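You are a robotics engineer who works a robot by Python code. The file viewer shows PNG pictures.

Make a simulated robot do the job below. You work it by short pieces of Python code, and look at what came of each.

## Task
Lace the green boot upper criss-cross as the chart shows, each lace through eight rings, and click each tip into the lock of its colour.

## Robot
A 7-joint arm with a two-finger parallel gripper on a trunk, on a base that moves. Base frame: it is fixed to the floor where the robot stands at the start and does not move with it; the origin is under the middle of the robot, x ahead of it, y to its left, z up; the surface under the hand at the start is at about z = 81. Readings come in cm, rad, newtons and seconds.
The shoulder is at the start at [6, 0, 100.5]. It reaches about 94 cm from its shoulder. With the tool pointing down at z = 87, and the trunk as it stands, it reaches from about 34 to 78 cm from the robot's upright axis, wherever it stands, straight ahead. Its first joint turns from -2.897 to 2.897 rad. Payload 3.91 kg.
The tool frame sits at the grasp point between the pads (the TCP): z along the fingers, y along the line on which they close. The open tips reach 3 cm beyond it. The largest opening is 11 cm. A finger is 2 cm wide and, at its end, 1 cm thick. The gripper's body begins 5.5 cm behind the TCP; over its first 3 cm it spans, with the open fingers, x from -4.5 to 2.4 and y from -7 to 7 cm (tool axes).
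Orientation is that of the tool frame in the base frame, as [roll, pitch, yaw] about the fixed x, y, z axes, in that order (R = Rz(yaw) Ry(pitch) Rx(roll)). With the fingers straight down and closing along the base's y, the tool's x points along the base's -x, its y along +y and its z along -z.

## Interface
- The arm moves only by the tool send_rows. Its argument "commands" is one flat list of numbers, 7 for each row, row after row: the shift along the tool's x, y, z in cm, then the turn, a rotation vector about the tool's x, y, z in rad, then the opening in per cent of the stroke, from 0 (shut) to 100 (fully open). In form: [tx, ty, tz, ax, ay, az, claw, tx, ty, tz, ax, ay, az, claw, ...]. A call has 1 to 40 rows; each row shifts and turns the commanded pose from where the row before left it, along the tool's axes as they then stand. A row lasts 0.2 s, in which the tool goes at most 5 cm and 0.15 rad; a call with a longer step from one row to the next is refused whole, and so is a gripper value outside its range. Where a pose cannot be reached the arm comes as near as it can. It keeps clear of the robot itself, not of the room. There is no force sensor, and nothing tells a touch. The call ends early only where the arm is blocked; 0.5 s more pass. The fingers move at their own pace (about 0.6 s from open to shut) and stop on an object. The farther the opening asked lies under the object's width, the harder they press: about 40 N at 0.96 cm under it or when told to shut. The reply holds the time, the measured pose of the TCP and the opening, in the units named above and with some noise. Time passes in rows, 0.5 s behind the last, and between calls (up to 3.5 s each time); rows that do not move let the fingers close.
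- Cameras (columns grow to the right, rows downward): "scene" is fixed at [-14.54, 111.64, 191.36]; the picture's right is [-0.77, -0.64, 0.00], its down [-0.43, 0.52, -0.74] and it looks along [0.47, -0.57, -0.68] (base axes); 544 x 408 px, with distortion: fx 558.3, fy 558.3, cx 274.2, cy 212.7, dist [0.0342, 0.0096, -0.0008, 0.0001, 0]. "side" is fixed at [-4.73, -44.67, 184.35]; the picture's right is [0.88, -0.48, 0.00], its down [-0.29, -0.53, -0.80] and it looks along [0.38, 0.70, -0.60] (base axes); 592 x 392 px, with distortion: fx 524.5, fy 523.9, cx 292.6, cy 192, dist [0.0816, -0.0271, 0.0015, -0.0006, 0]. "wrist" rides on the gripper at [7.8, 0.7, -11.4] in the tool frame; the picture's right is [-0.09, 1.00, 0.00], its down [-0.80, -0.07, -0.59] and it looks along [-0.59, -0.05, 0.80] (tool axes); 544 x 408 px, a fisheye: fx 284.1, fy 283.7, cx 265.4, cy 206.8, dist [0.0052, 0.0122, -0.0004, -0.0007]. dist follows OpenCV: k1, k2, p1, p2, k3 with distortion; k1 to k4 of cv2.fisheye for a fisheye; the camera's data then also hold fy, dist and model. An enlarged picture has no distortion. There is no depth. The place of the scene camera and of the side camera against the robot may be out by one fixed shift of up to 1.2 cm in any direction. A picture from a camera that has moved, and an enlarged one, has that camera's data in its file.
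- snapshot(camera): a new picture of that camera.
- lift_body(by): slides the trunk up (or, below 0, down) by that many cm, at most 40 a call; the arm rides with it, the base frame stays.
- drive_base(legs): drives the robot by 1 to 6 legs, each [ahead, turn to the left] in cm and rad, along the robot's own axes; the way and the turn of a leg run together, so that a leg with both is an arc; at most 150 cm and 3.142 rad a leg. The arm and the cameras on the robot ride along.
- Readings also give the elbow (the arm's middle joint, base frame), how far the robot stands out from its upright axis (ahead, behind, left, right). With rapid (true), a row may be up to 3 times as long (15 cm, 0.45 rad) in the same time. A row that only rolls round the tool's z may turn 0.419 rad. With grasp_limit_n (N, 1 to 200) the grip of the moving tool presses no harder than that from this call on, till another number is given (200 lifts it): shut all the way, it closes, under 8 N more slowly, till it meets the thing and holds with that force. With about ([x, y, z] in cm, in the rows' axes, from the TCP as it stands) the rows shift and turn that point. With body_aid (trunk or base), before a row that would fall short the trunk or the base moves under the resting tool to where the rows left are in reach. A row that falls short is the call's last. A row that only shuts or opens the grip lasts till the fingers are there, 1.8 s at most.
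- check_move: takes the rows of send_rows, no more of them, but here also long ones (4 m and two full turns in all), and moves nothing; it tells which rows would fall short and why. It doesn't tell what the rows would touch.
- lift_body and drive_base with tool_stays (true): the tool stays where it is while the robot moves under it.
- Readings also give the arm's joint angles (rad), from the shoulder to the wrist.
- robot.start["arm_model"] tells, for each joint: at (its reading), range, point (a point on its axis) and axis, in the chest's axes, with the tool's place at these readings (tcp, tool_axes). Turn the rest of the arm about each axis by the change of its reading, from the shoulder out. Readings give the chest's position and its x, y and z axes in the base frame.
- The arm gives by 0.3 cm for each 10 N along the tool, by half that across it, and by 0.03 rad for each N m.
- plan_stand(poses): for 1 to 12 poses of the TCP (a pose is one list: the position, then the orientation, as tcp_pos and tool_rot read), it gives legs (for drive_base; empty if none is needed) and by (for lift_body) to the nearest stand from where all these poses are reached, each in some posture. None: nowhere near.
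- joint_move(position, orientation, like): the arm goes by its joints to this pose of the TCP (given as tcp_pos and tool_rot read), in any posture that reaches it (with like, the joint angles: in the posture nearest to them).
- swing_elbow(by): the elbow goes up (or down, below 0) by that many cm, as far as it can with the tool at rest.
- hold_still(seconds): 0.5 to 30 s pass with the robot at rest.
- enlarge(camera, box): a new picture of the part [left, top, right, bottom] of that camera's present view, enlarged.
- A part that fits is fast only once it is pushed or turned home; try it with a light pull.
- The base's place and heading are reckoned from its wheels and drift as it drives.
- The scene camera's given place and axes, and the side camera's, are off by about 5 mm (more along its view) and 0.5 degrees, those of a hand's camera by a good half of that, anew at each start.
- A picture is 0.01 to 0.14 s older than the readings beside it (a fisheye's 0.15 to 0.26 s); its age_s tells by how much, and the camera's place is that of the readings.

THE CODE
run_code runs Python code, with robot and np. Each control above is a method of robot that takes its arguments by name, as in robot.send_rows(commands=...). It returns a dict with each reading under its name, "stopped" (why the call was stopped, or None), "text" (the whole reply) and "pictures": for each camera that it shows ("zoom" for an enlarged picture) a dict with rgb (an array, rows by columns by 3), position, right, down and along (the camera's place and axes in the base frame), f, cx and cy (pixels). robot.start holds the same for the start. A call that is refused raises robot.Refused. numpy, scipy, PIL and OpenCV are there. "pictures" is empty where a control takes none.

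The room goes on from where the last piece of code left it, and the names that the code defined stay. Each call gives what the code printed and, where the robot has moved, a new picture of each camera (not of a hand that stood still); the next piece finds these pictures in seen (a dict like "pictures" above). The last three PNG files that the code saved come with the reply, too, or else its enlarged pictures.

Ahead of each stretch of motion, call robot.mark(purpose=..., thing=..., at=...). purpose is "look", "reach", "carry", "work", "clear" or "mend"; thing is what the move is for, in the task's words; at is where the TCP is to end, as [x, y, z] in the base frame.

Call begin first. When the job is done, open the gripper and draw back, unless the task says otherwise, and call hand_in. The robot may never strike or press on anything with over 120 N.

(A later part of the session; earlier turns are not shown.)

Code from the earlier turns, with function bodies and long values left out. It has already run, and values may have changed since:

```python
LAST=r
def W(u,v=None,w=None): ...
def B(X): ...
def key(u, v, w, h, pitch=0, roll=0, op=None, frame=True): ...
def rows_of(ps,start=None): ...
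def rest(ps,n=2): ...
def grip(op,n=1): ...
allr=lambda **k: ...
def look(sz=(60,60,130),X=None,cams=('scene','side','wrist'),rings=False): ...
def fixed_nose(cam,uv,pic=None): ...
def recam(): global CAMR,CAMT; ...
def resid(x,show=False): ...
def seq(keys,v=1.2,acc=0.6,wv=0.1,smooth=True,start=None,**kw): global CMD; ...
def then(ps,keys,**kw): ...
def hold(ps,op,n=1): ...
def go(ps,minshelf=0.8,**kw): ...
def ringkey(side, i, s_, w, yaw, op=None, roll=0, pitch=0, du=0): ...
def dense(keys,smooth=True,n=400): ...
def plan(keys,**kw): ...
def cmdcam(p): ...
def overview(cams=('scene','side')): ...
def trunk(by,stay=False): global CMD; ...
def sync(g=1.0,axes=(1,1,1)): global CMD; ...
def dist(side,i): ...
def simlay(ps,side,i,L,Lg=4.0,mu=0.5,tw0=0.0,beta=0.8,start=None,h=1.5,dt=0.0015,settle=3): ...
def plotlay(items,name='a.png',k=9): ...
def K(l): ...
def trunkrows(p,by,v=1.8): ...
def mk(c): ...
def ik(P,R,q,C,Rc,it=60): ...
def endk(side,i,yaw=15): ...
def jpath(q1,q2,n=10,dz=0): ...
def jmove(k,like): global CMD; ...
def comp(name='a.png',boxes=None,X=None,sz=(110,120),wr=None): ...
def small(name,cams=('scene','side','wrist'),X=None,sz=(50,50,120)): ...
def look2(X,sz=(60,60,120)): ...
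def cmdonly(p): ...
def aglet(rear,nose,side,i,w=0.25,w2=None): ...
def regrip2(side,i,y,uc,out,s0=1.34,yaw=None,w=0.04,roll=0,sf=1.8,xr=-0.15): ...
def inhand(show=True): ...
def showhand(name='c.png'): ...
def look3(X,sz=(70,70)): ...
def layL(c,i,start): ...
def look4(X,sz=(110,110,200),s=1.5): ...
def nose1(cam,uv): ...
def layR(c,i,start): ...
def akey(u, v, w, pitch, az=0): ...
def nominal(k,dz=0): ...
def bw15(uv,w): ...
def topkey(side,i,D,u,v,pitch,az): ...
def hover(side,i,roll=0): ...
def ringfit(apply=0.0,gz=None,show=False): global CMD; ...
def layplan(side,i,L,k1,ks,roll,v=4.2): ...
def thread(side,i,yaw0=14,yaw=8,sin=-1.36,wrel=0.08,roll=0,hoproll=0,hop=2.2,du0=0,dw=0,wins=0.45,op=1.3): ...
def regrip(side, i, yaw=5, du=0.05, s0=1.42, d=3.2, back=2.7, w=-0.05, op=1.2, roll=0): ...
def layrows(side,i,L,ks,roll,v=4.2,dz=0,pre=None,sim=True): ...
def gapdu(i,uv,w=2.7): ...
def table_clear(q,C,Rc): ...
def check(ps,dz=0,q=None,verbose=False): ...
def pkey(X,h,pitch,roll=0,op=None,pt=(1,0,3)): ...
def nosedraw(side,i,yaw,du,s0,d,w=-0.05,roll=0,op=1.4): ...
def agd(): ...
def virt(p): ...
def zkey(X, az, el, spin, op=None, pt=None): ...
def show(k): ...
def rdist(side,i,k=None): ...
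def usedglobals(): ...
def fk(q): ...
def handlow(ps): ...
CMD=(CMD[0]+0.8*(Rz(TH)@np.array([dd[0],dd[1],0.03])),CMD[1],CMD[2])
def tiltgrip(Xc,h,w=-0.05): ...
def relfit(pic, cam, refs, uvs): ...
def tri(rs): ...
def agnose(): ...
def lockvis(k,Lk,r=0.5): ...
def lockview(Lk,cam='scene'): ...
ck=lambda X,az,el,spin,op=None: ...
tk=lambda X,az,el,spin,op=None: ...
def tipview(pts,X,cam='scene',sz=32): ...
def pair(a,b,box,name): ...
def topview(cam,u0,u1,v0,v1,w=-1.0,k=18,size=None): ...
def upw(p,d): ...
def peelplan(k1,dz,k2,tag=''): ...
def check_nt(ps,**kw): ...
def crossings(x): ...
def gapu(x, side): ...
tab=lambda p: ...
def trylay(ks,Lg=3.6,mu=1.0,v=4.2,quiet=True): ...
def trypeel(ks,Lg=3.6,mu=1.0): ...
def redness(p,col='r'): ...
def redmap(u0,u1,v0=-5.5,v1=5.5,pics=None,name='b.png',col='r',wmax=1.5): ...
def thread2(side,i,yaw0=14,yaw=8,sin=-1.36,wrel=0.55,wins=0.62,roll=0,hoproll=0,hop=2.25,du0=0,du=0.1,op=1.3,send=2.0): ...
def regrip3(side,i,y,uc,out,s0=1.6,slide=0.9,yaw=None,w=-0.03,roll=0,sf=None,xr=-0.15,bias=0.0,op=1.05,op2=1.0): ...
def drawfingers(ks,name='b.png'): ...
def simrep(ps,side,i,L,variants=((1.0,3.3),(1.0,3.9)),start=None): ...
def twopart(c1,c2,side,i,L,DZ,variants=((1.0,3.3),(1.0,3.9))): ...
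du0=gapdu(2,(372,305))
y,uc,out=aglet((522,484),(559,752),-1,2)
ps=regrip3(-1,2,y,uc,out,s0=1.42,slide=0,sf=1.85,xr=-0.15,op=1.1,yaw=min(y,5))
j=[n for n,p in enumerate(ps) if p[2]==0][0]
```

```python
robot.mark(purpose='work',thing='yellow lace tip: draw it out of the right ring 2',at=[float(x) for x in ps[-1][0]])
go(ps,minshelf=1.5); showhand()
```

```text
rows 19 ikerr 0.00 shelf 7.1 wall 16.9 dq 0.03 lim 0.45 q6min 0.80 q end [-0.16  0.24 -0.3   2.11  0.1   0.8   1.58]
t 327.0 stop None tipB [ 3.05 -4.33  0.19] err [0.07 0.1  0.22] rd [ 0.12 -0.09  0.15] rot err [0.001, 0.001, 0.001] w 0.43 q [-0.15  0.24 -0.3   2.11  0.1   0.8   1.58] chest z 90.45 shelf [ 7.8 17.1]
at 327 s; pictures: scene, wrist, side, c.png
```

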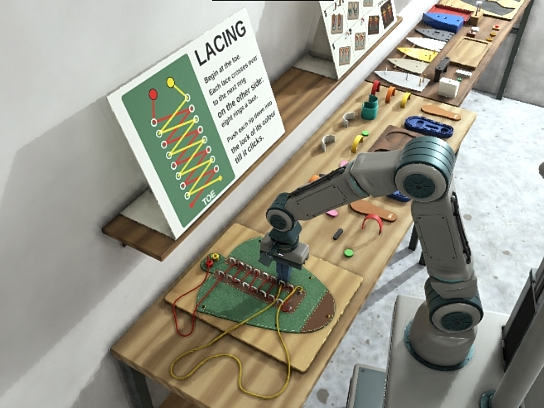

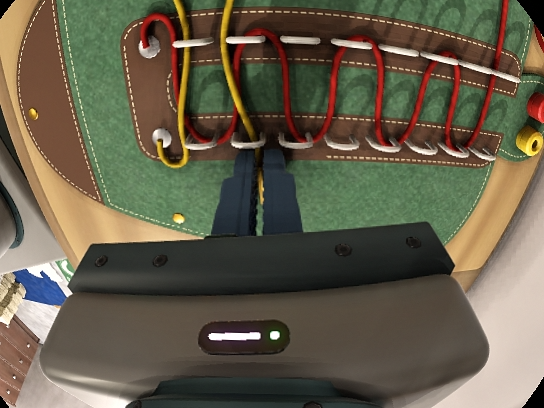

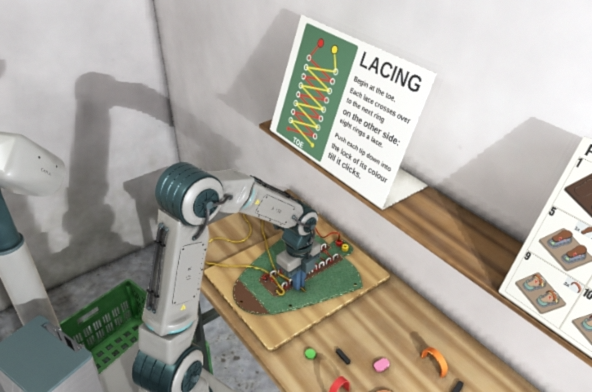

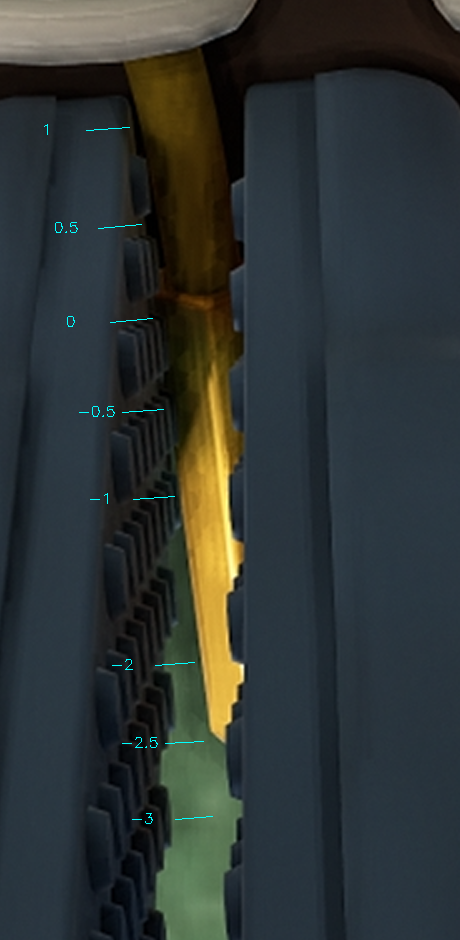

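```python
ks=K([(3.1,-8,1.1,-85,5),(1.5,-14,5,-75,15),(1,-19,18,-52,30)])+[akey(-1,-20,42,58,0),akey(-4,-17,66,85,0),topkey(-1,2,88.0,-7,-13,112,0)]
ps=seq(ks,v=4.6,acc=0.7,wv=0.14,v1=0.5); res,q=check(ps); print(res[:,4].round(2).tolist()); print(robot.check_move(commands=rows_of(ps))['text'][:300])
robot.mark(purpose='work',thing='yellow lace: pull it through the right ring 2',at=[float(x) for x in ps[-1][0]])
go(rest(ps,1),minshelf=2); print(dist(-1,2)); look3(W(1,0,0.5),(70,70))
```

```text
rows 26 ikerr 0.00 shelf 6.9 wall 17.1 dq 0.13 lim 0.39 q6min 0.80 q end [-0.63 -0.29 -0.25  0.77 -0.96  0.81  0.38]
[0.45, 0.46, 0.45, 0.42, 0.4, 0.39, 0.4, 0.42, 0.44, 0.47, 0.5, 0.55, 0.61, 0.68, 0.76, 0.84, 0.86, 0.88, 0.91, 0.95, 0.99, 1.03, 0.94, 0.85, 0.78, 0.73]
every row is in reach
rows 27 ikerr 0.00 shelf 6.9 wall 17.1 dq 0.13 lim 0.39 q6min 0.80 q end [-0.63 -0.29 -0.25  0.77 -0.96  0.81  0.38]
t 333.2 stop None tipB [ -7.06 -13.13  88.24] err [-0.06 -0.14  0.07] rd [-0.   -0.14  0.01] rot err [-0.005, -0.001, -0.002] w 0.43 q [-0.89 -0.32 -0.28  0.77 -1.2   0.89  0.42] chest z 90.6 shelf [40.5 41.4]
87.9317197145989
at 334 s; pictures: scene, wrist, side, a.png
```

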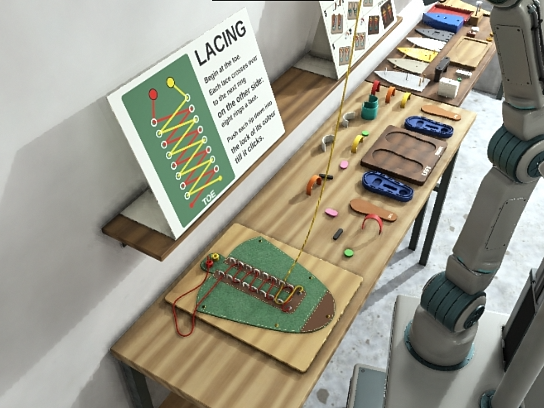

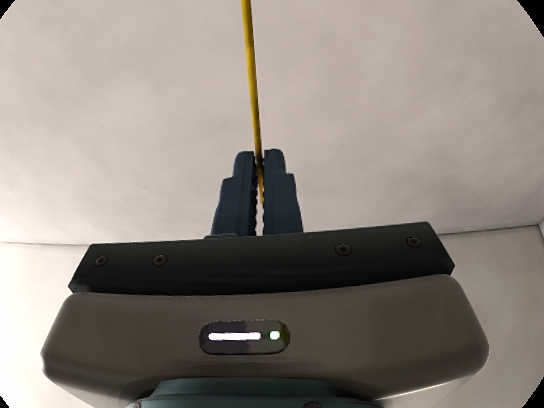

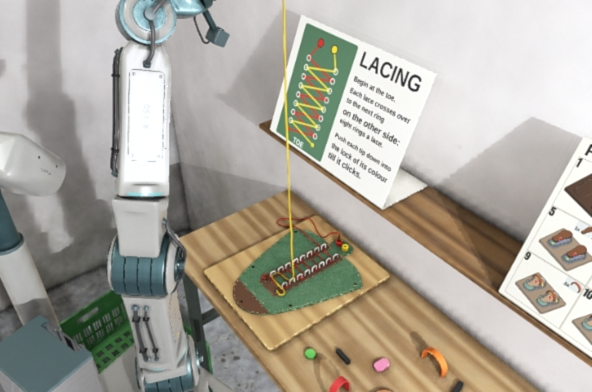

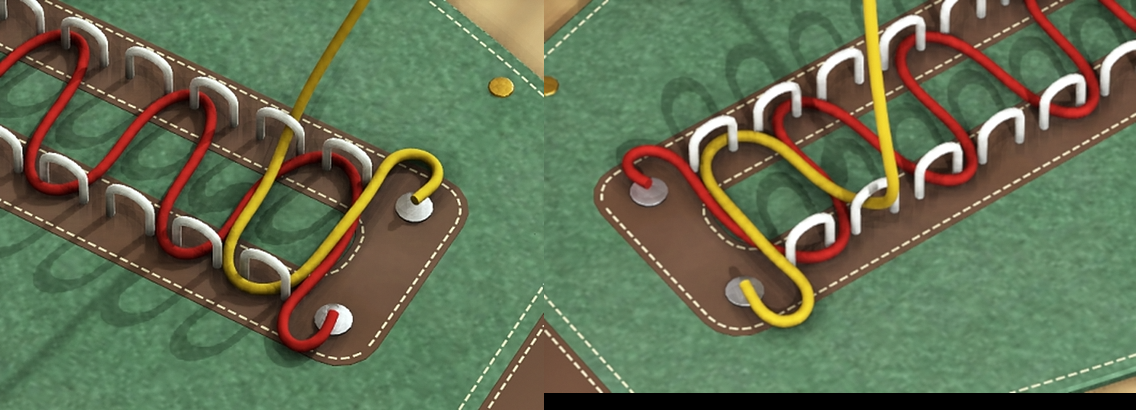

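```python
def jlay(k1,ks,side,i,L,roll=0,variants=((1,3.2),(1,3.9)),v=4.4):
    q1=nominal(k1); pj,cl=jpath(np.array(LAST['joint angles']),q1); print('jm',q1,[B(p+3*r[:,2]).round(0).tolist() for p,r,o in pj[1::3]])
    ps=seq(ks+[hover(-side,i+1,roll)],v=v,acc=0.8,wv=0.14,start=pj[-1]); res,q=check(ps,q=q1)
    return q1,simrep(pj+[pj[-1]]*2+ps,side,i,L,variants)
kA=akey(-7.5,-10,74,88,0); cA=[akey(-2,-16,62,66,0),akey(5,-21.5,50,56,-5),akey(9.5,-22.5,39,50,-5),key(9.5,-18.5,26,5,52),key(13.5,-15.5,13,25,42),key(8.5,-12.5,7,50,20),key(2.1,-9,4.3,72,4)]
kB=akey(-6,-8.5,75,88,0); cB=[akey(-3,-14,63,66,0),akey(4,-20,51,56,-5),akey(9.5,-22,40,50,-5),key(9.5,-17.5,26,5,52),key(13.5,-14.5,13,25,42),key(8.5,-12.5,7,50,20),key(2.1,-9,4.3,72,4)]
A=jlay(kA,cA,-1,2,89.5); Bb=jlay(kB,cB,-1,2,89.5); plotlay(A[1]+Bb[1],k=7)
```

```text
jm [ 0.3  -0.46  0.    1.13  0.12  0.93 -0.07] [[-7.0, -13.0, 87.0], [-7.0, -13.0, 81.0], [-8.0, -11.0, 75.0]]
rows 31 ikerr 0.00 shelf 3.4 wall 12.0 dq 0.30 lim 0.41 q6min 0.43 q end [-0.53  0.28 -0.64  2.03  0.21  0.9  -1.23]
   cross 0 tw -0.31 gap [ 3.52 -2.6   2.16] ext u -17..17 v -23..0
   cross 0 tw -0.32 gap [ 3.45 -2.6   2.31] ext u -16..17 v -23..0
jm [ 0.3  -0.4   0.    1.06  0.2   0.95 -0.12] [[-7.0, -13.0, 87.0], [-7.0, -11.0, 81.0], [-6.0, -9.0, 76.0]]
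rows 31 ikerr 0.00 shelf 3.3 wall 12.0 dq 0.30 lim 0.41 q6min 0.42 q end [-0.47  0.27 -0.57  2.03  0.18  0.89 -1.2 ]
   cross 1 tw 0.70 gap [ 3.41 -2.6   2.14] ext u -15..16 v -23..0
   cross 1 tw 0.67 gap [ 3.42 -2.6   2.32] ext u -16..16 v -22..0
at 334 s; pictures: a.png
```

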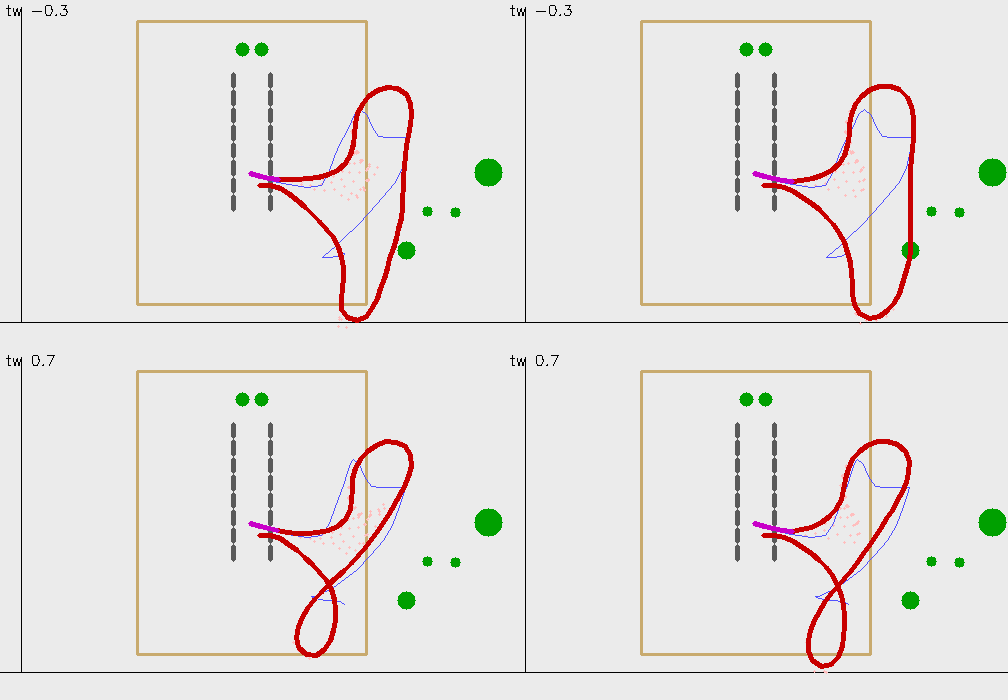

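```python
kA=akey(-9,-5.5,81,102,0); cA=[akey(-6.5,-11.5,71,82,0),akey(0,-15.5,60,64,0),akey(7,-20,48,54,-4),akey(9.5,-21.5,38,50,-5),key(9.5,-18,25,5,52),key(14,-15.5,13,25,42),key(9,-12.5,7,50,20),key(2.3,-9,4.3,72,4)]
kB=akey(-8,-5,80,100,0); cB=[akey(-5,-11,70,82,0),akey(1,-15,59,64,0),akey(7.5,-20,47,54,-4),akey(9.5,-22,37,50,-5),key(9.5,-19,25,5,52),key(15,-16,12.5,25,42),key(9.5,-12.5,7,50,20),key(2.3,-9,4.3,72,4)]
A=jlay(kA,cA,-1,2,89.5); Bb=jlay(kB,cB,-1,2,89.5); plotlay(A[1]+Bb[1],k=7)
```

```text
jm [ 0.3  -0.42  0.    1.05  0.42  0.77 -0.25] [[-7.0, -13.0, 87.0], [-8.0, -10.0, 83.0], [-9.0, -6.0, 81.0]]
rows 32 ikerr 0.00 shelf 3.5 wall 11.5 dq 0.34 lim 0.40 q6min 0.42 q end [-0.32  0.25 -0.39  2.03  0.12  0.89 -1.14]
   cross 1 tw 0.68 gap [ 3.84 -2.6   2.22] ext u -15..16 v -28..0
   cross 0 tw -0.34 gap [ 3.98 -2.6   2.33] ext u -15..20 v -24..0
jm [ 0.3  -0.41  0.    1.06  0.45  0.79 -0.27] [[-7.0, -12.0, 87.0], [-7.0, -9.0, 82.0], [-8.0, -6.0, 80.0]]
rows 32 ikerr 0.00 shelf 3.4 wall 10.7 dq 0.35 lim 0.41 q6min 0.43 q end [-0.32  0.25 -0.4   2.03  0.12  0.89 -1.14]
   cross 1 tw 0.68 gap [ 3.8  -2.6   2.22] ext u -15..14 v -28..0
   cross 1 tw 0.68 gap [ 3.68 -2.6   2.35] ext u -16..15 v -27..0
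at 334 s; pictures: a.png
```

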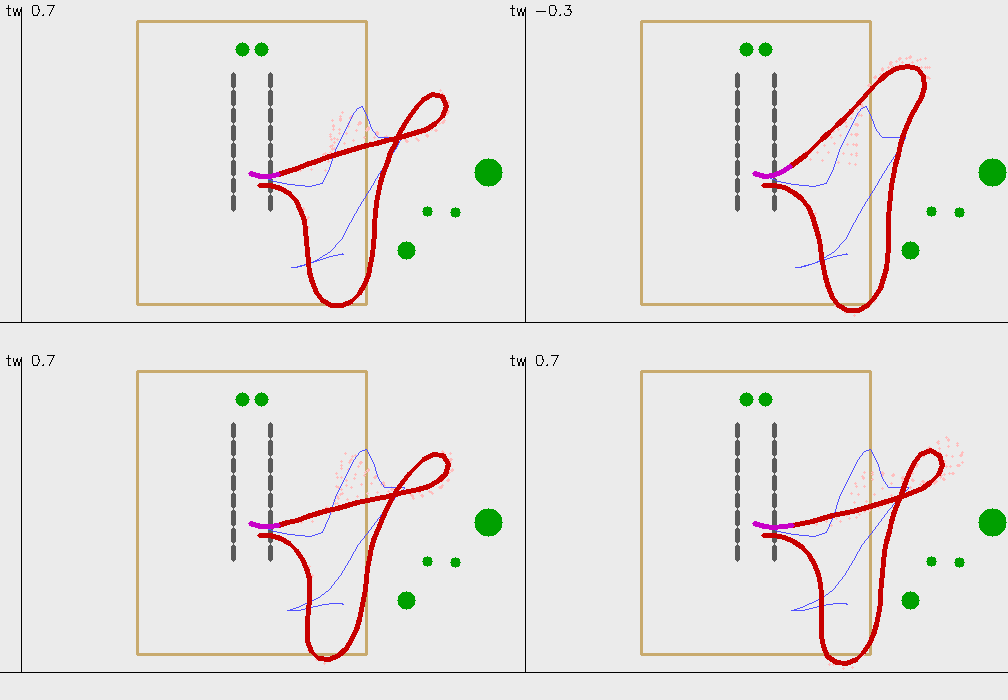

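```python
kA=akey(-9,-5.5,81,102,0); cA=[akey(-6.5,-11.5,71,82,0),akey(0,-17,60,64,0),akey(7.5,-19.5,49,54,-4),akey(9.5,-17,37,50,-3),key(9.5,-14.5,25,5,52),key(14,-13,13,25,42),key(9,-11.5,7,50,20),key(2.3,-8.7,4.3,72,4)]
kB=akey(-8.5,-5.5,81,102,0); cB=[akey(-6,-11.5,71,82,0),akey(1,-17.5,60,64,0),akey(8.5,-21,50,54,-4),akey(9.5,-18,38,50,-3),key(9.5,-14.5,25,5,52),key(14,-12.5,13,25,42),key(9,-11.5,7,50,20),key(2.3,-8.7,4.3,72,4)]
A=jlay(kA,cA,-1,2,89.5); Bb=jlay(kB,cB,-1,2,89.5); plotlay(A[1]+Bb[1],k=7)
```

```text
jm [ 0.3  -0.42  0.    1.05  0.42  0.77 -0.25] [[-7.0, -13.0, 87.0], [-8.0, -10.0, 83.0], [-9.0, -6.0, 81.0]]
rows 32 ikerr 0.00 shelf 3.5 wall 11.5 dq 0.31 lim 0.38 q6min 0.38 q end [-0.28  0.25 -0.35  2.03  0.11  0.88 -1.13]
   cross 1 tw -1.32 gap [ 3.93 -2.6   2.21] ext u -15..16 v -20..0
   cross 0 tw -0.30 gap [ 3.33 -2.6   2.31] ext u -15..16 v -20..0
jm [ 0.3  -0.41  0.    1.05  0.43  0.76 -0.25] [[-7.0, -13.0, 87.0], [-8.0, -9.0, 83.0], [-8.0, -6.0, 81.0]]
rows 32 ikerr 0.00 shelf 3.4 wall 11.5 dq 0.30 lim 0.38 q6min 0.38 q end [-0.26  0.24 -0.34  2.03  0.1   0.88 -1.12]
   cross 1 tw -1.32 gap [ 3.92 -2.6   2.21] ext u -14..16 v -21..0
   cross 0 tw -0.30 gap [ 3.29 -2.6   2.3 ] ext u -15..16 v -21..0
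at 334 s; pictures: a.png
```

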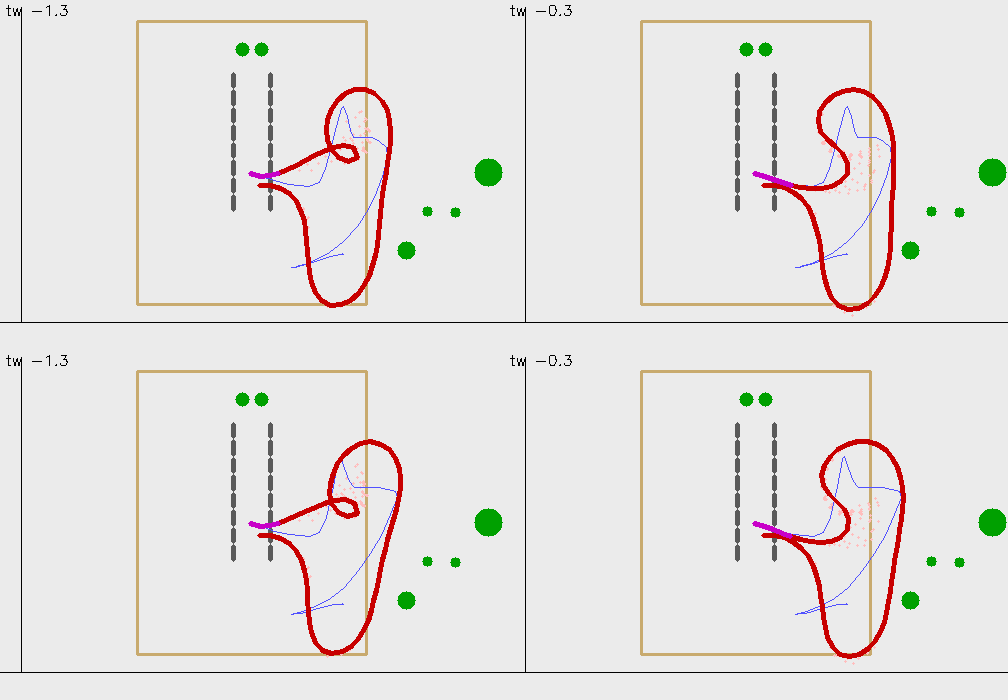

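```python
import os; print(os.cpu_count())
kA=akey(-9,-5.5,81,102,0); cA=[akey(-6.5,-11.5,71,82,0),akey(0,-16.5,60,64,0),akey(8,-22,49,54,-4),akey(9.7,-21,38,50,-4),key(9.5,-17,25,5,52),key(11.5,-13.5,13,25,42),key(7,-11.5,7,50,20),key(2.2,-8.7,4.3,72,4)]
cB=[akey(-6.5,-11.5,71,82,0),akey(1,-17,60,64,0),akey(9,-24,49,54,-5),akey(9.7,-23,38,50,-5),key(9.5,-18.5,25,5,52),key(12,-14.5,13,25,42),key(7.5,-12,7,50,20),key(2.2,-8.7,4.3,72,4)]
A=jlay(kA,cA,-1,2,89.5); Bb=jlay(kA,cB,-1,2,89.5); plotlay(A[1]+Bb[1],k=7)
```

```text
2
jm [ 0.3  -0.42  0.    1.05  0.42  0.77 -0.25] [[-7.0, -13.0, 87.0], [-8.0, -10.0, 83.0], [-9.0, -6.0, 81.0]]
rows 32 ikerr 0.00 shelf 4.5 wall 13.9 dq 0.31 lim 0.37 q6min 0.41 q end [-0.28  0.24 -0.35  2.03  0.11  0.88 -1.12]
   cross 0 tw -0.36 gap [ 4.36 -2.6   1.82] ext u -15..17 v -23..0
   cross 0 tw -0.30 gap [ 3.3 -2.6  2.3] ext u -15..17 v -22..0
jm [ 0.3  -0.42  0.    1.05  0.42  0.77 -0.25] [[-7.0, -13.0, 87.0], [-8.0, -10.0, 83.0], [-9.0, -6.0, 81.0]]
rows 33 ikerr 0.00 shelf 4.3 wall 13.4 dq 0.32 lim 0.39 q6min 0.43 q end [-0.29  0.25 -0.36  2.03  0.11  0.88 -1.13]
   cross 0 tw -0.38 gap [ 3.29 -2.6   2.06] ext u -15..17 v -25..0
   cross 0 tw -0.30 gap [ 3.29 -2.6   2.29] ext u -15..17 v -25..0
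at 334 s; pictures: a.png
```

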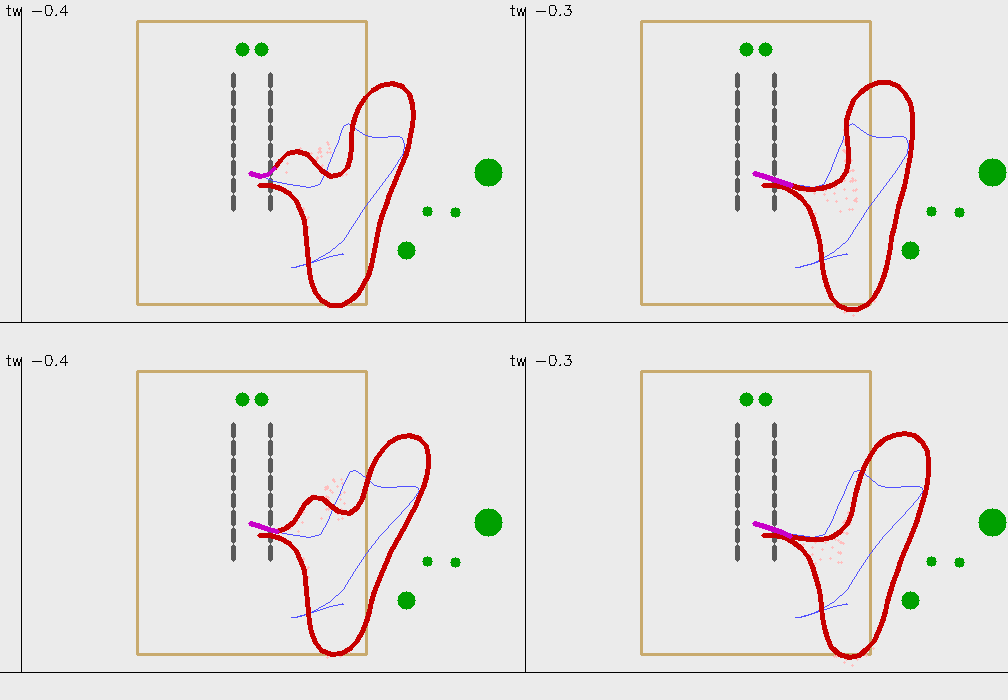

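```python
cB=[akey(-6.5,-11.5,71,82,0),akey(1,-17,60,64,0),akey(9,-24,49,54,-5),akey(9.7,-23,38,50,-5),key(9.5,-19,25,5,52),key(13,-15.5,13,25,42),key(8.3,-12.5,7,50,20),key(2.4,-8.8,4.3,72,4),hover(1,3)]
robot.mark(purpose='carry',thing='yellow lace tip to the left ring 3, laying the slack on the right',at=[float(x) for x in cB[-1][0]])
jmove(kA,nominal(kA))
go(rest(seq(cB,v=4.4,acc=0.8,wv=0.14),2),minshelf=2.5)
look4(W(4,-1.0,1.5),(80,80,170)); ringfit(apply=0.8)
```

```text
t 337.2 stop None tipB [-8.94 -5.5  81.  ] err [ 0.06  0.   -0.  ] rd [ 0.05 -0.07  0.04] rot err [0.003, 0.0, -0.001] w 0.43 q [ 0.27 -0.42 -0.01  1.04  0.39  0.77 -0.23] chest z 90.59 shelf [40.6 42. ]
rows 35 ikerr 0.00 shelf 4.0 wall 12.4 dq 0.33 lim 0.40 q6min 0.43 q end [-0.34  0.25 -0.43  2.03  0.13  0.89 -1.15]
t 344.5 stop None tipB [ 3.74 -1.24  2.61] err [-0.07 -0.08  0.01] rd [-0.1   0.01 -0.04] rot err [-0.001, 0.002, 0.003] w 0.43 q [-0.45  0.26 -0.56  2.04  0.18  0.89 -1.19] chest z 90.61 shelf [ 5.9 15.8]
hand offset [-0.04 -0.08 -0.12] score 0.87 n 120 readings [-0.08 -0.03 -0.02]
at 345 s; pictures: scene, wrist, side, a.png, c.png
```

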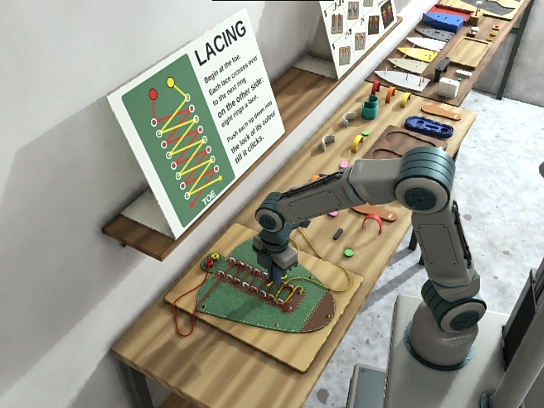

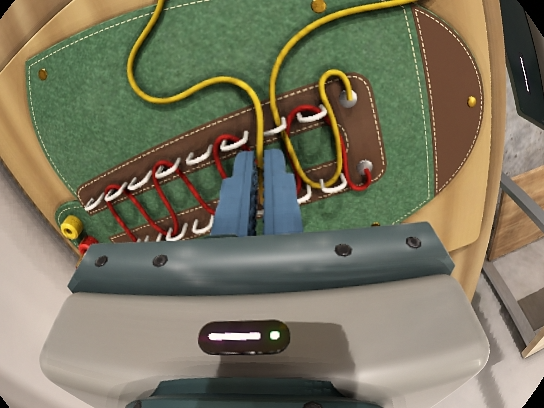

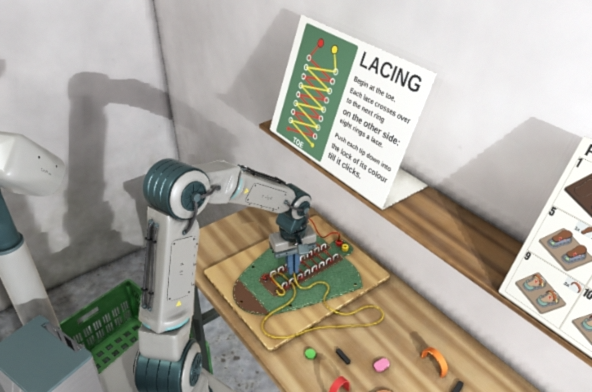

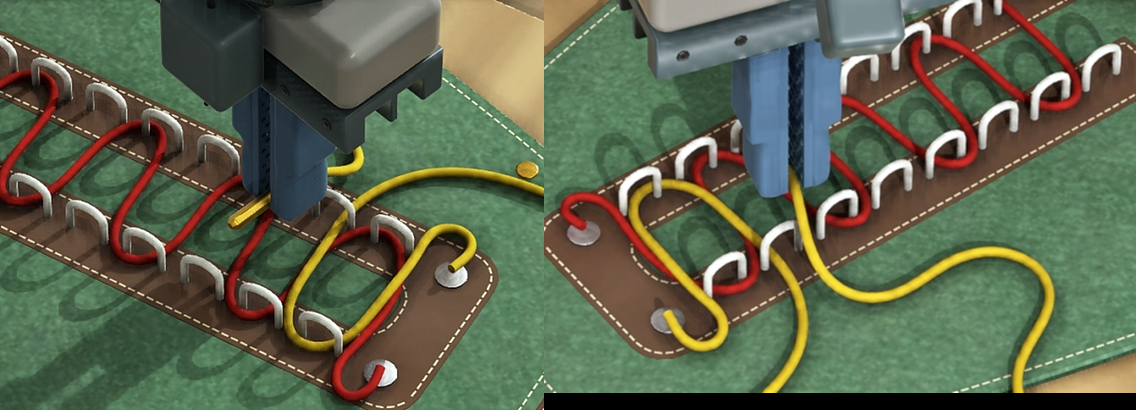

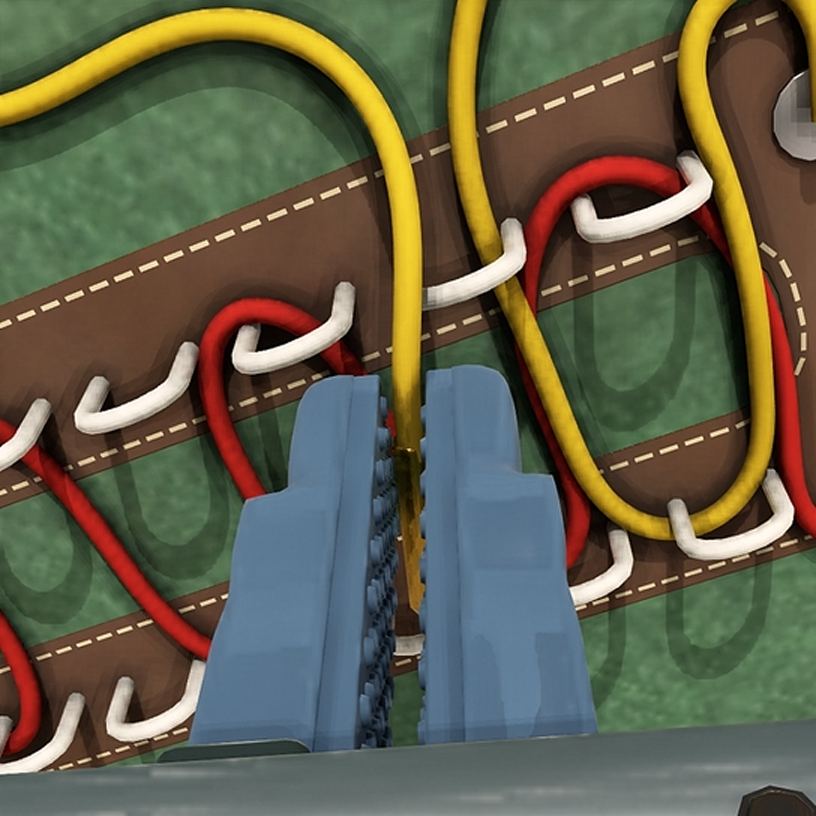

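```python
du0=gapdu(3,(407,295),w=2.4); nose1('scene',(232,223))
ps=thread2(1,3,yaw0=13,yaw=7,sin=-1.33,wrel=0.56,wins=0.66,du=0.12,du0=du0+0.05,send=1.6)
robot.mark(purpose='work',thing='yellow lace tip through the left ring 3',at=[float(x) for x in ringkey(1,3,-1.35,0.56,7,du=0.13)[0]])
go(ps,minshelf=1.5)
look4(W(5,2.2,0.5),(70,70,160),s=2)
```

```text
lace at [ 3.09 -3.05  2.4 ] du0 0.37
tool [-2.57  0.    2.83] boot [4.49 1.26 2.72]
rows 15 ikerr 0.00 shelf 4.6 wall 15.0 dq 0.03 lim 0.53 q6min 0.85 q end [-0.48  0.34 -0.48  1.94  0.19  0.91 -1.3 ]
t 347.8 stop None tipB [5.36 4.28 2.16] err [0.13 0.1  0.01] rd [0.1 0.1 0.1] rot err [0.003, 0.001, 0.001] w 1.28 q [-0.5   0.34 -0.5   1.94  0.2   0.92 -1.31] chest z 90.57 shelf [ 4.6 15. ]
at 348 s; pictures: scene, wrist, side, a.png, c.png
```

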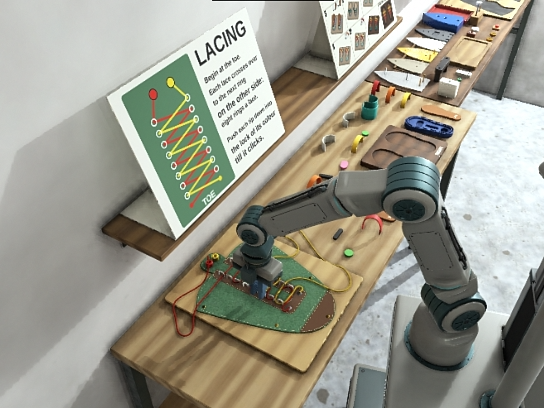

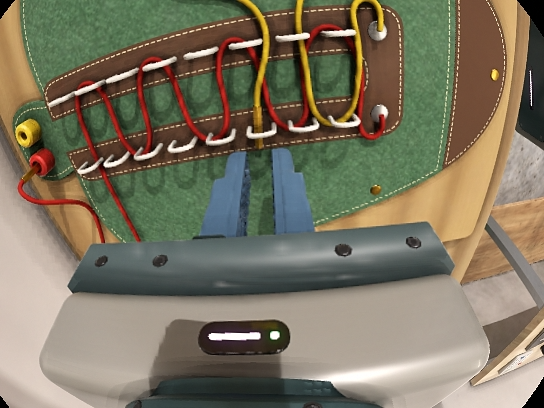

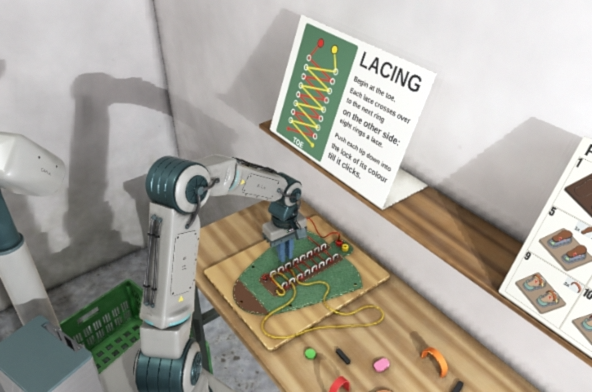

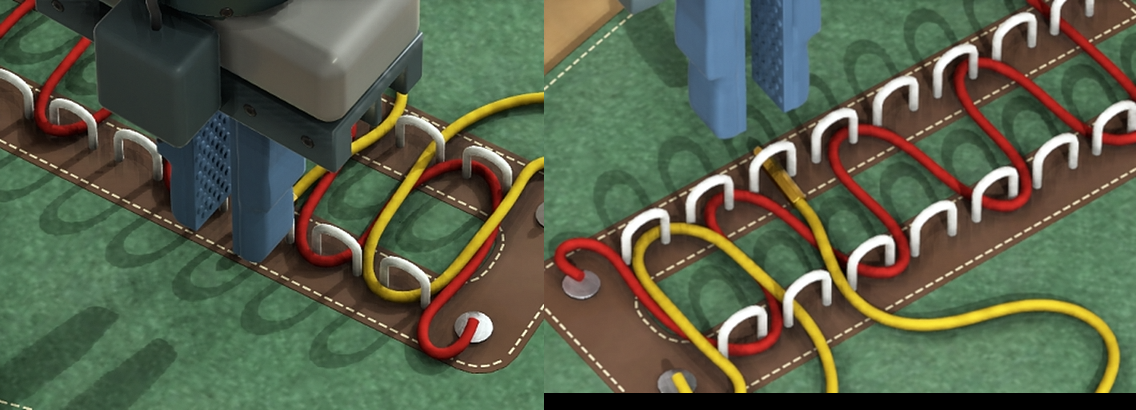

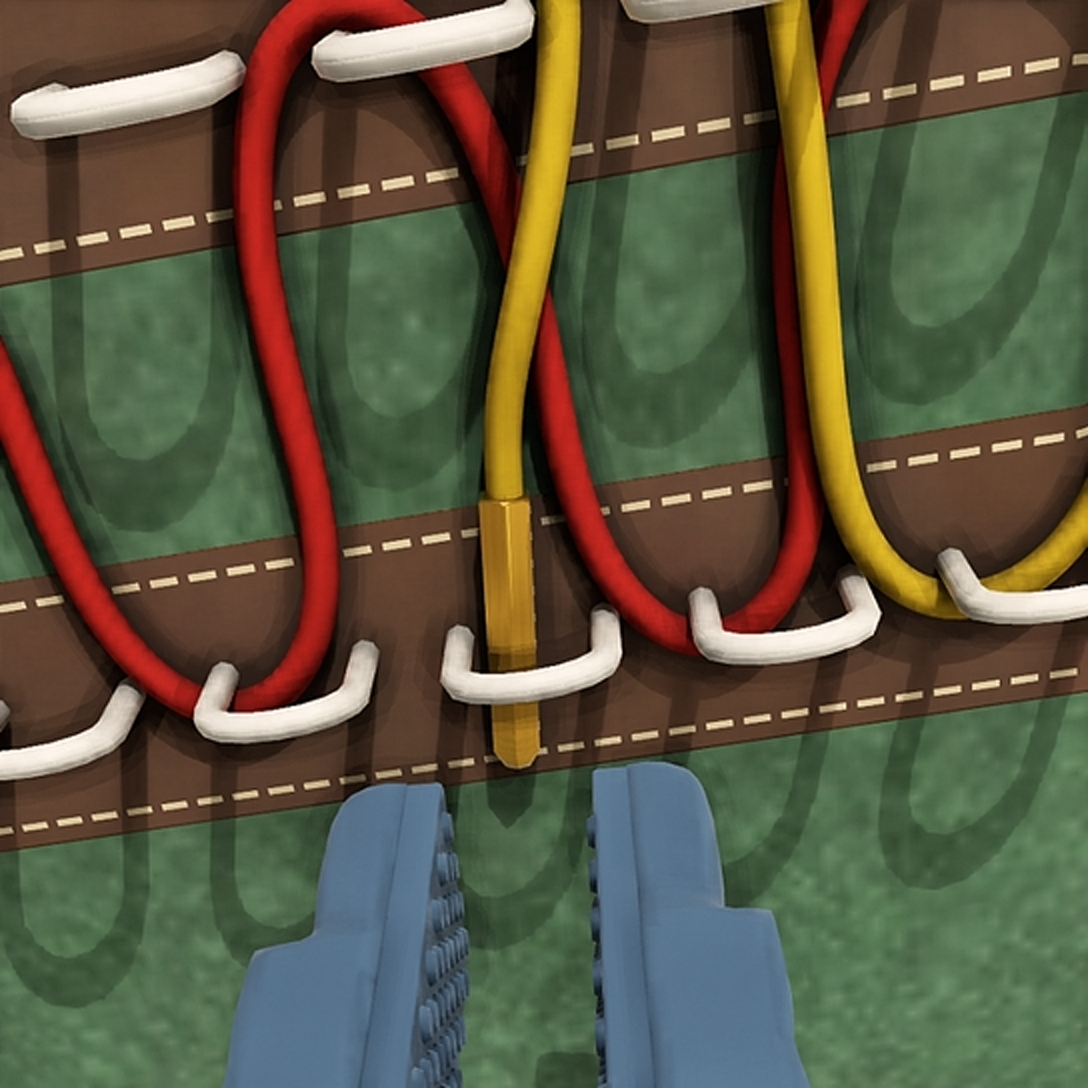

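```python
ringfit(apply=0.8); y,uc,out=aglet((504,499),(518,766),1,3)
ps=regrip3(1,3,y,uc,out,s0=1.39,slide=0,sf=1.85,xr=-0.3,op=1.1,yaw=min(y,4),w=-0.09)
j=[n for n,p in enumerate(ps) if p[2]==0][0]; drawfingers([ps[j-1],ps[-4]])
assert out>1.15
robot.mark(purpose='work',thing='yellow lace tip: draw it out of the left ring 3',at=[float(x) for x in ps[-1][0]])
go(ps,minshelf=1.5); showhand()
```

```text
hand offset [ 0.07  0.03 -0.04] score 0.95 n 233 readings [0.11 0.1  0.06]
rear [5.03 1.25 0.25] nose [5.37 4.01 0.25] len 2.78 yaw 7.0 du 0.20 out 1.41
rows 19 ikerr 0.00 shelf 4.9 wall 14.6 dq 0.02 lim 0.60 q6min 0.86 q end [-0.48  0.38 -0.49  1.95  0.23  0.86 -1.33]
t 353.7 stop None tipB [5.38 4.48 0.1 ] err [0.01 0.04 0.19] rd [-0.2   0.09  0.16] rot err [0.0, -0.0, 0.003] w 0.43 q [-0.47  0.37 -0.47  1.96  0.22  0.87 -1.32] chest z 90.57 shelf [ 5.9 15. ]
at 354 s; pictures: scene, wrist, side, b.png, c.png
```

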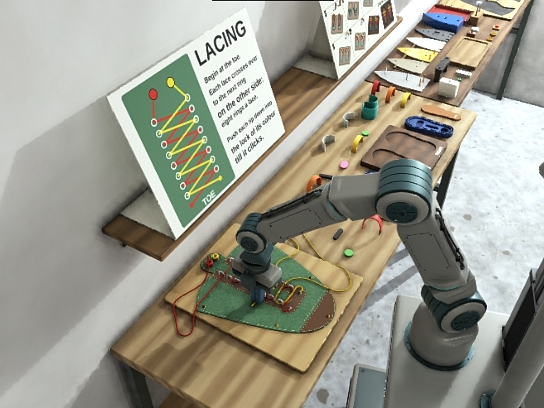

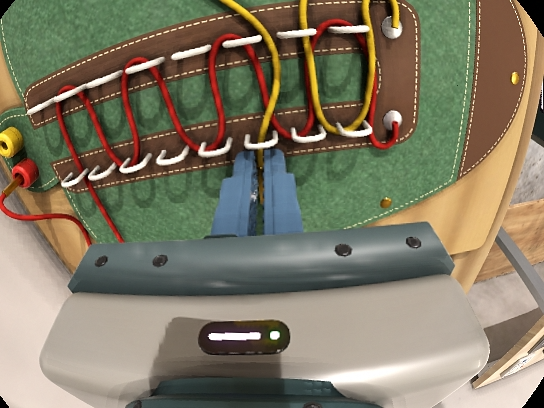

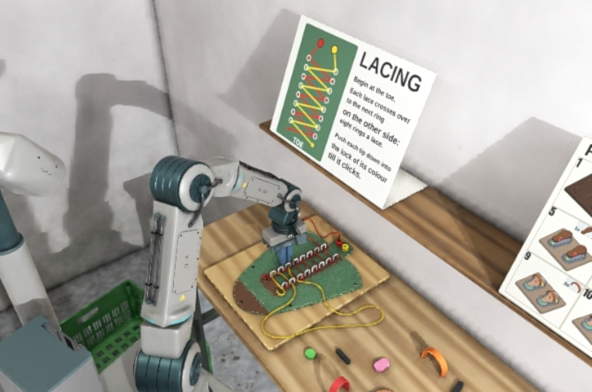

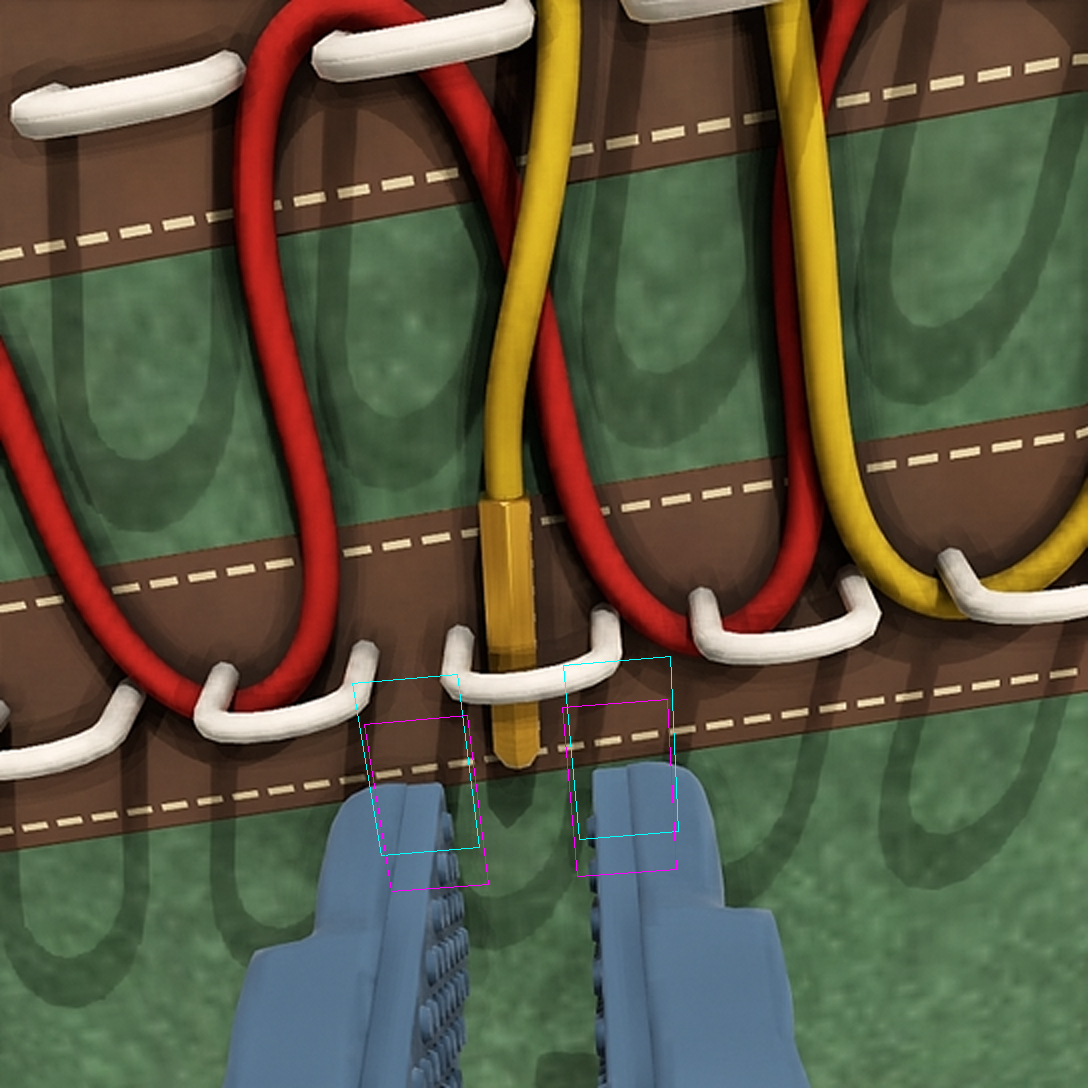

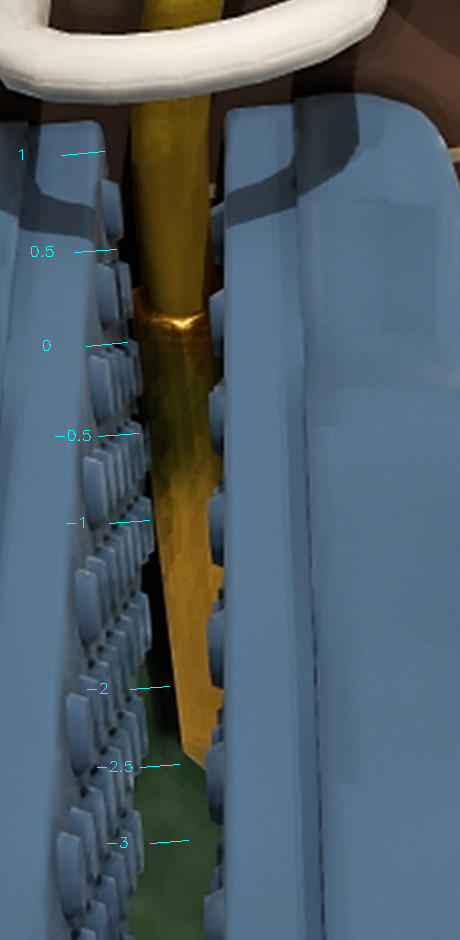

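```python
ks=K([(5.5,8,1.1,85,5),(4,15,6.5,80,18),(0.5,22,21,68,33)])+[akey(-3,23,48,55,36),topkey(1,3,81.7,-8,16,95,34)]
ps=seq(ks,v=4.6,acc=0.7,wv=0.14,v1=0.5); res,q=check(ps); print(robot.check_move(commands=rows_of(ps))['text'][:300])
robot.mark(purpose='work',thing='yellow lace: pull it through the left ring 3',at=[float(x) for x in ps[-1][0]])
go(rest(ps,1),minshelf=2); print(dist(1,3),B(CMD[0]+3*CMD[1][:,2])); look3(W(3,0,0.5),(70,70))
```

```text
rows 25 ikerr 0.00 shelf 4.7 wall 14.7 dq 0.13 lim 0.62 q6min 0.83 q end [-0.61 -0.08 -0.25  0.66  0.32  0.93 -0.19]
every row is in reach
rows 26 ikerr 0.00 shelf 4.7 wall 14.7 dq 0.13 lim 0.62 q6min 0.83 q end [-0.61 -0.08 -0.25  0.66  0.32  0.93 -0.19]
t 359.2 stop None tipB [-7.9  16.02 80.89] err [0.1  0.02 0.06] rd [-0.01  0.16  0.03] rot err [0.002, 0.002, -0.002] w 0.43 q [-0.59 -0.07 -0.23  0.65  0.31  0.93 -0.19] chest z 90.6 shelf [33.9 35. ]
81.67076989220716 [-8.   16.   80.84]
at 360 s; pictures: scene, wrist, side, a.png
```

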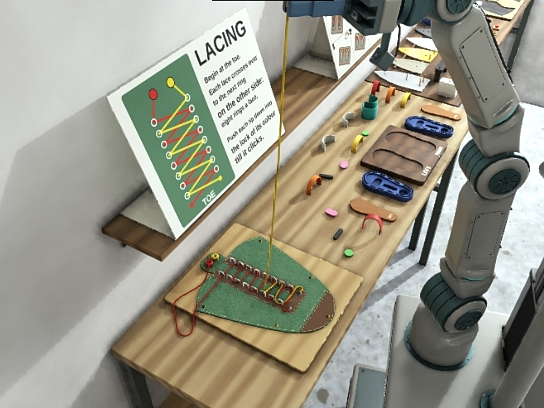

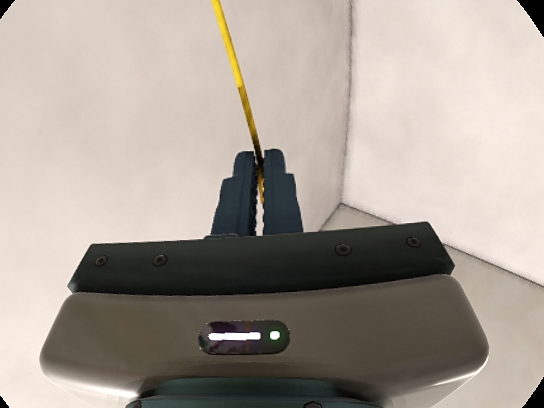

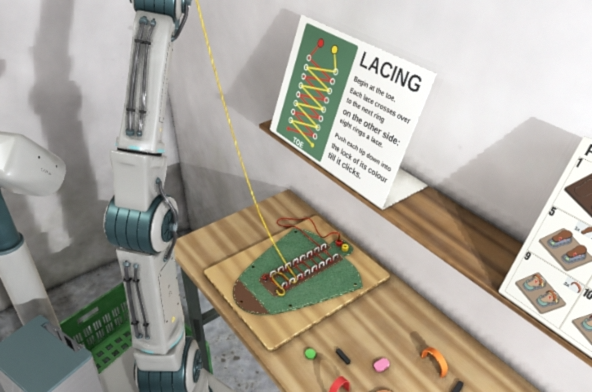

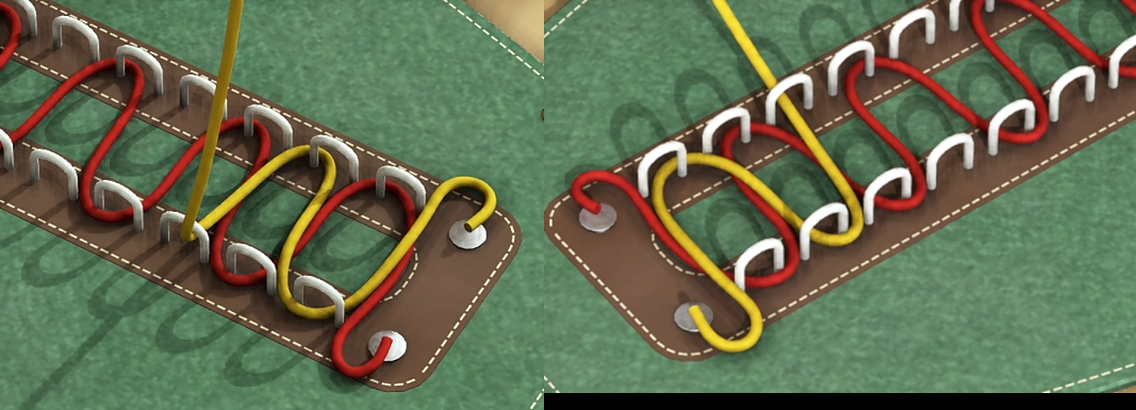

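```python
def rlay(ks,side,i,L,roll=0,variants=((1,3.0),(1,3.5)),v=4.4):
    ps=seq(ks+[hover(-side,i+1,roll)],v=v,acc=0.8,wv=0.14); res,q=check(ps); print('   shelf',res[:,1].round(1).tolist()[-22:])
    return ps,simrep(ps,side,i,L,variants)
cA=[akey(-7,19,67,75,38),akey(0,26,55,60,42),akey(8.5,29.5,43,52,41),key(9.5,25,27,22,51),key(13.5,20,13,-8,39),key(9.5,14.5,7,-44,20),key(4.6,9.3,4.3,-72,4)]
cB=[akey(-5,20,66,75,38),akey(2,27,54,60,42),akey(9.3,30,42,52,41),key(9.7,25,26.5,22,51),key(14,20.5,13,-8,39),key(10,15,7,-44,20),key(4.6,9.3,4.3,-72,4)]
A=rlay(cA,1,3,83); Bb=rlay(cB,1,3,83); plotlay(A[1]+Bb[1],k=7)
```

```text
rows 34 ikerr 0.00 shelf 3.3 wall 12.2 dq 0.30 lim 0.63 q6min 0.55 q end [-0.39  0.33 -0.46  1.93  0.18  0.92  1.43]
   shelf [7.0, 6.4, 5.9, 5.3, 4.0, 3.3, 5.2, 5.4, 4.7, 4.9, 5.6, 5.3, 4.5, 4.0, 4.2, 4.5, 4.5, 4.3, 4.1, 3.9, 3.7, 3.6]
   cross 0 tw 0.13 gap [6.12 2.6  2.12] ext u -8..16 v -0..30
   cross 0 tw 0.13 gap [6.03 2.6  2.23] ext u -8..16 v -0..30
rows 34 ikerr 0.00 shelf 3.2 wall 11.7 dq 0.30 lim 0.63 q6min 0.54 q end [-0.41  0.33 -0.48  1.93  0.19  0.92  1.42]
   shelf [6.2, 5.8, 5.3, 4.9, 3.8, 3.2, 5.1, 5.2, 4.6, 4.8, 5.6, 4.8, 4.0, 3.5, 3.9, 4.3, 4.5, 4.3, 4.1, 3.9, 3.7, 3.6]
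   cross 0 tw 0.14 gap [6.14 2.6  2.13] ext u -7..17 v -0..31
   cross 0 tw 0.13 gap [6.07 2.6  2.24] ext u -7..17 v -0..31
at 360 s; pictures: a.png
```

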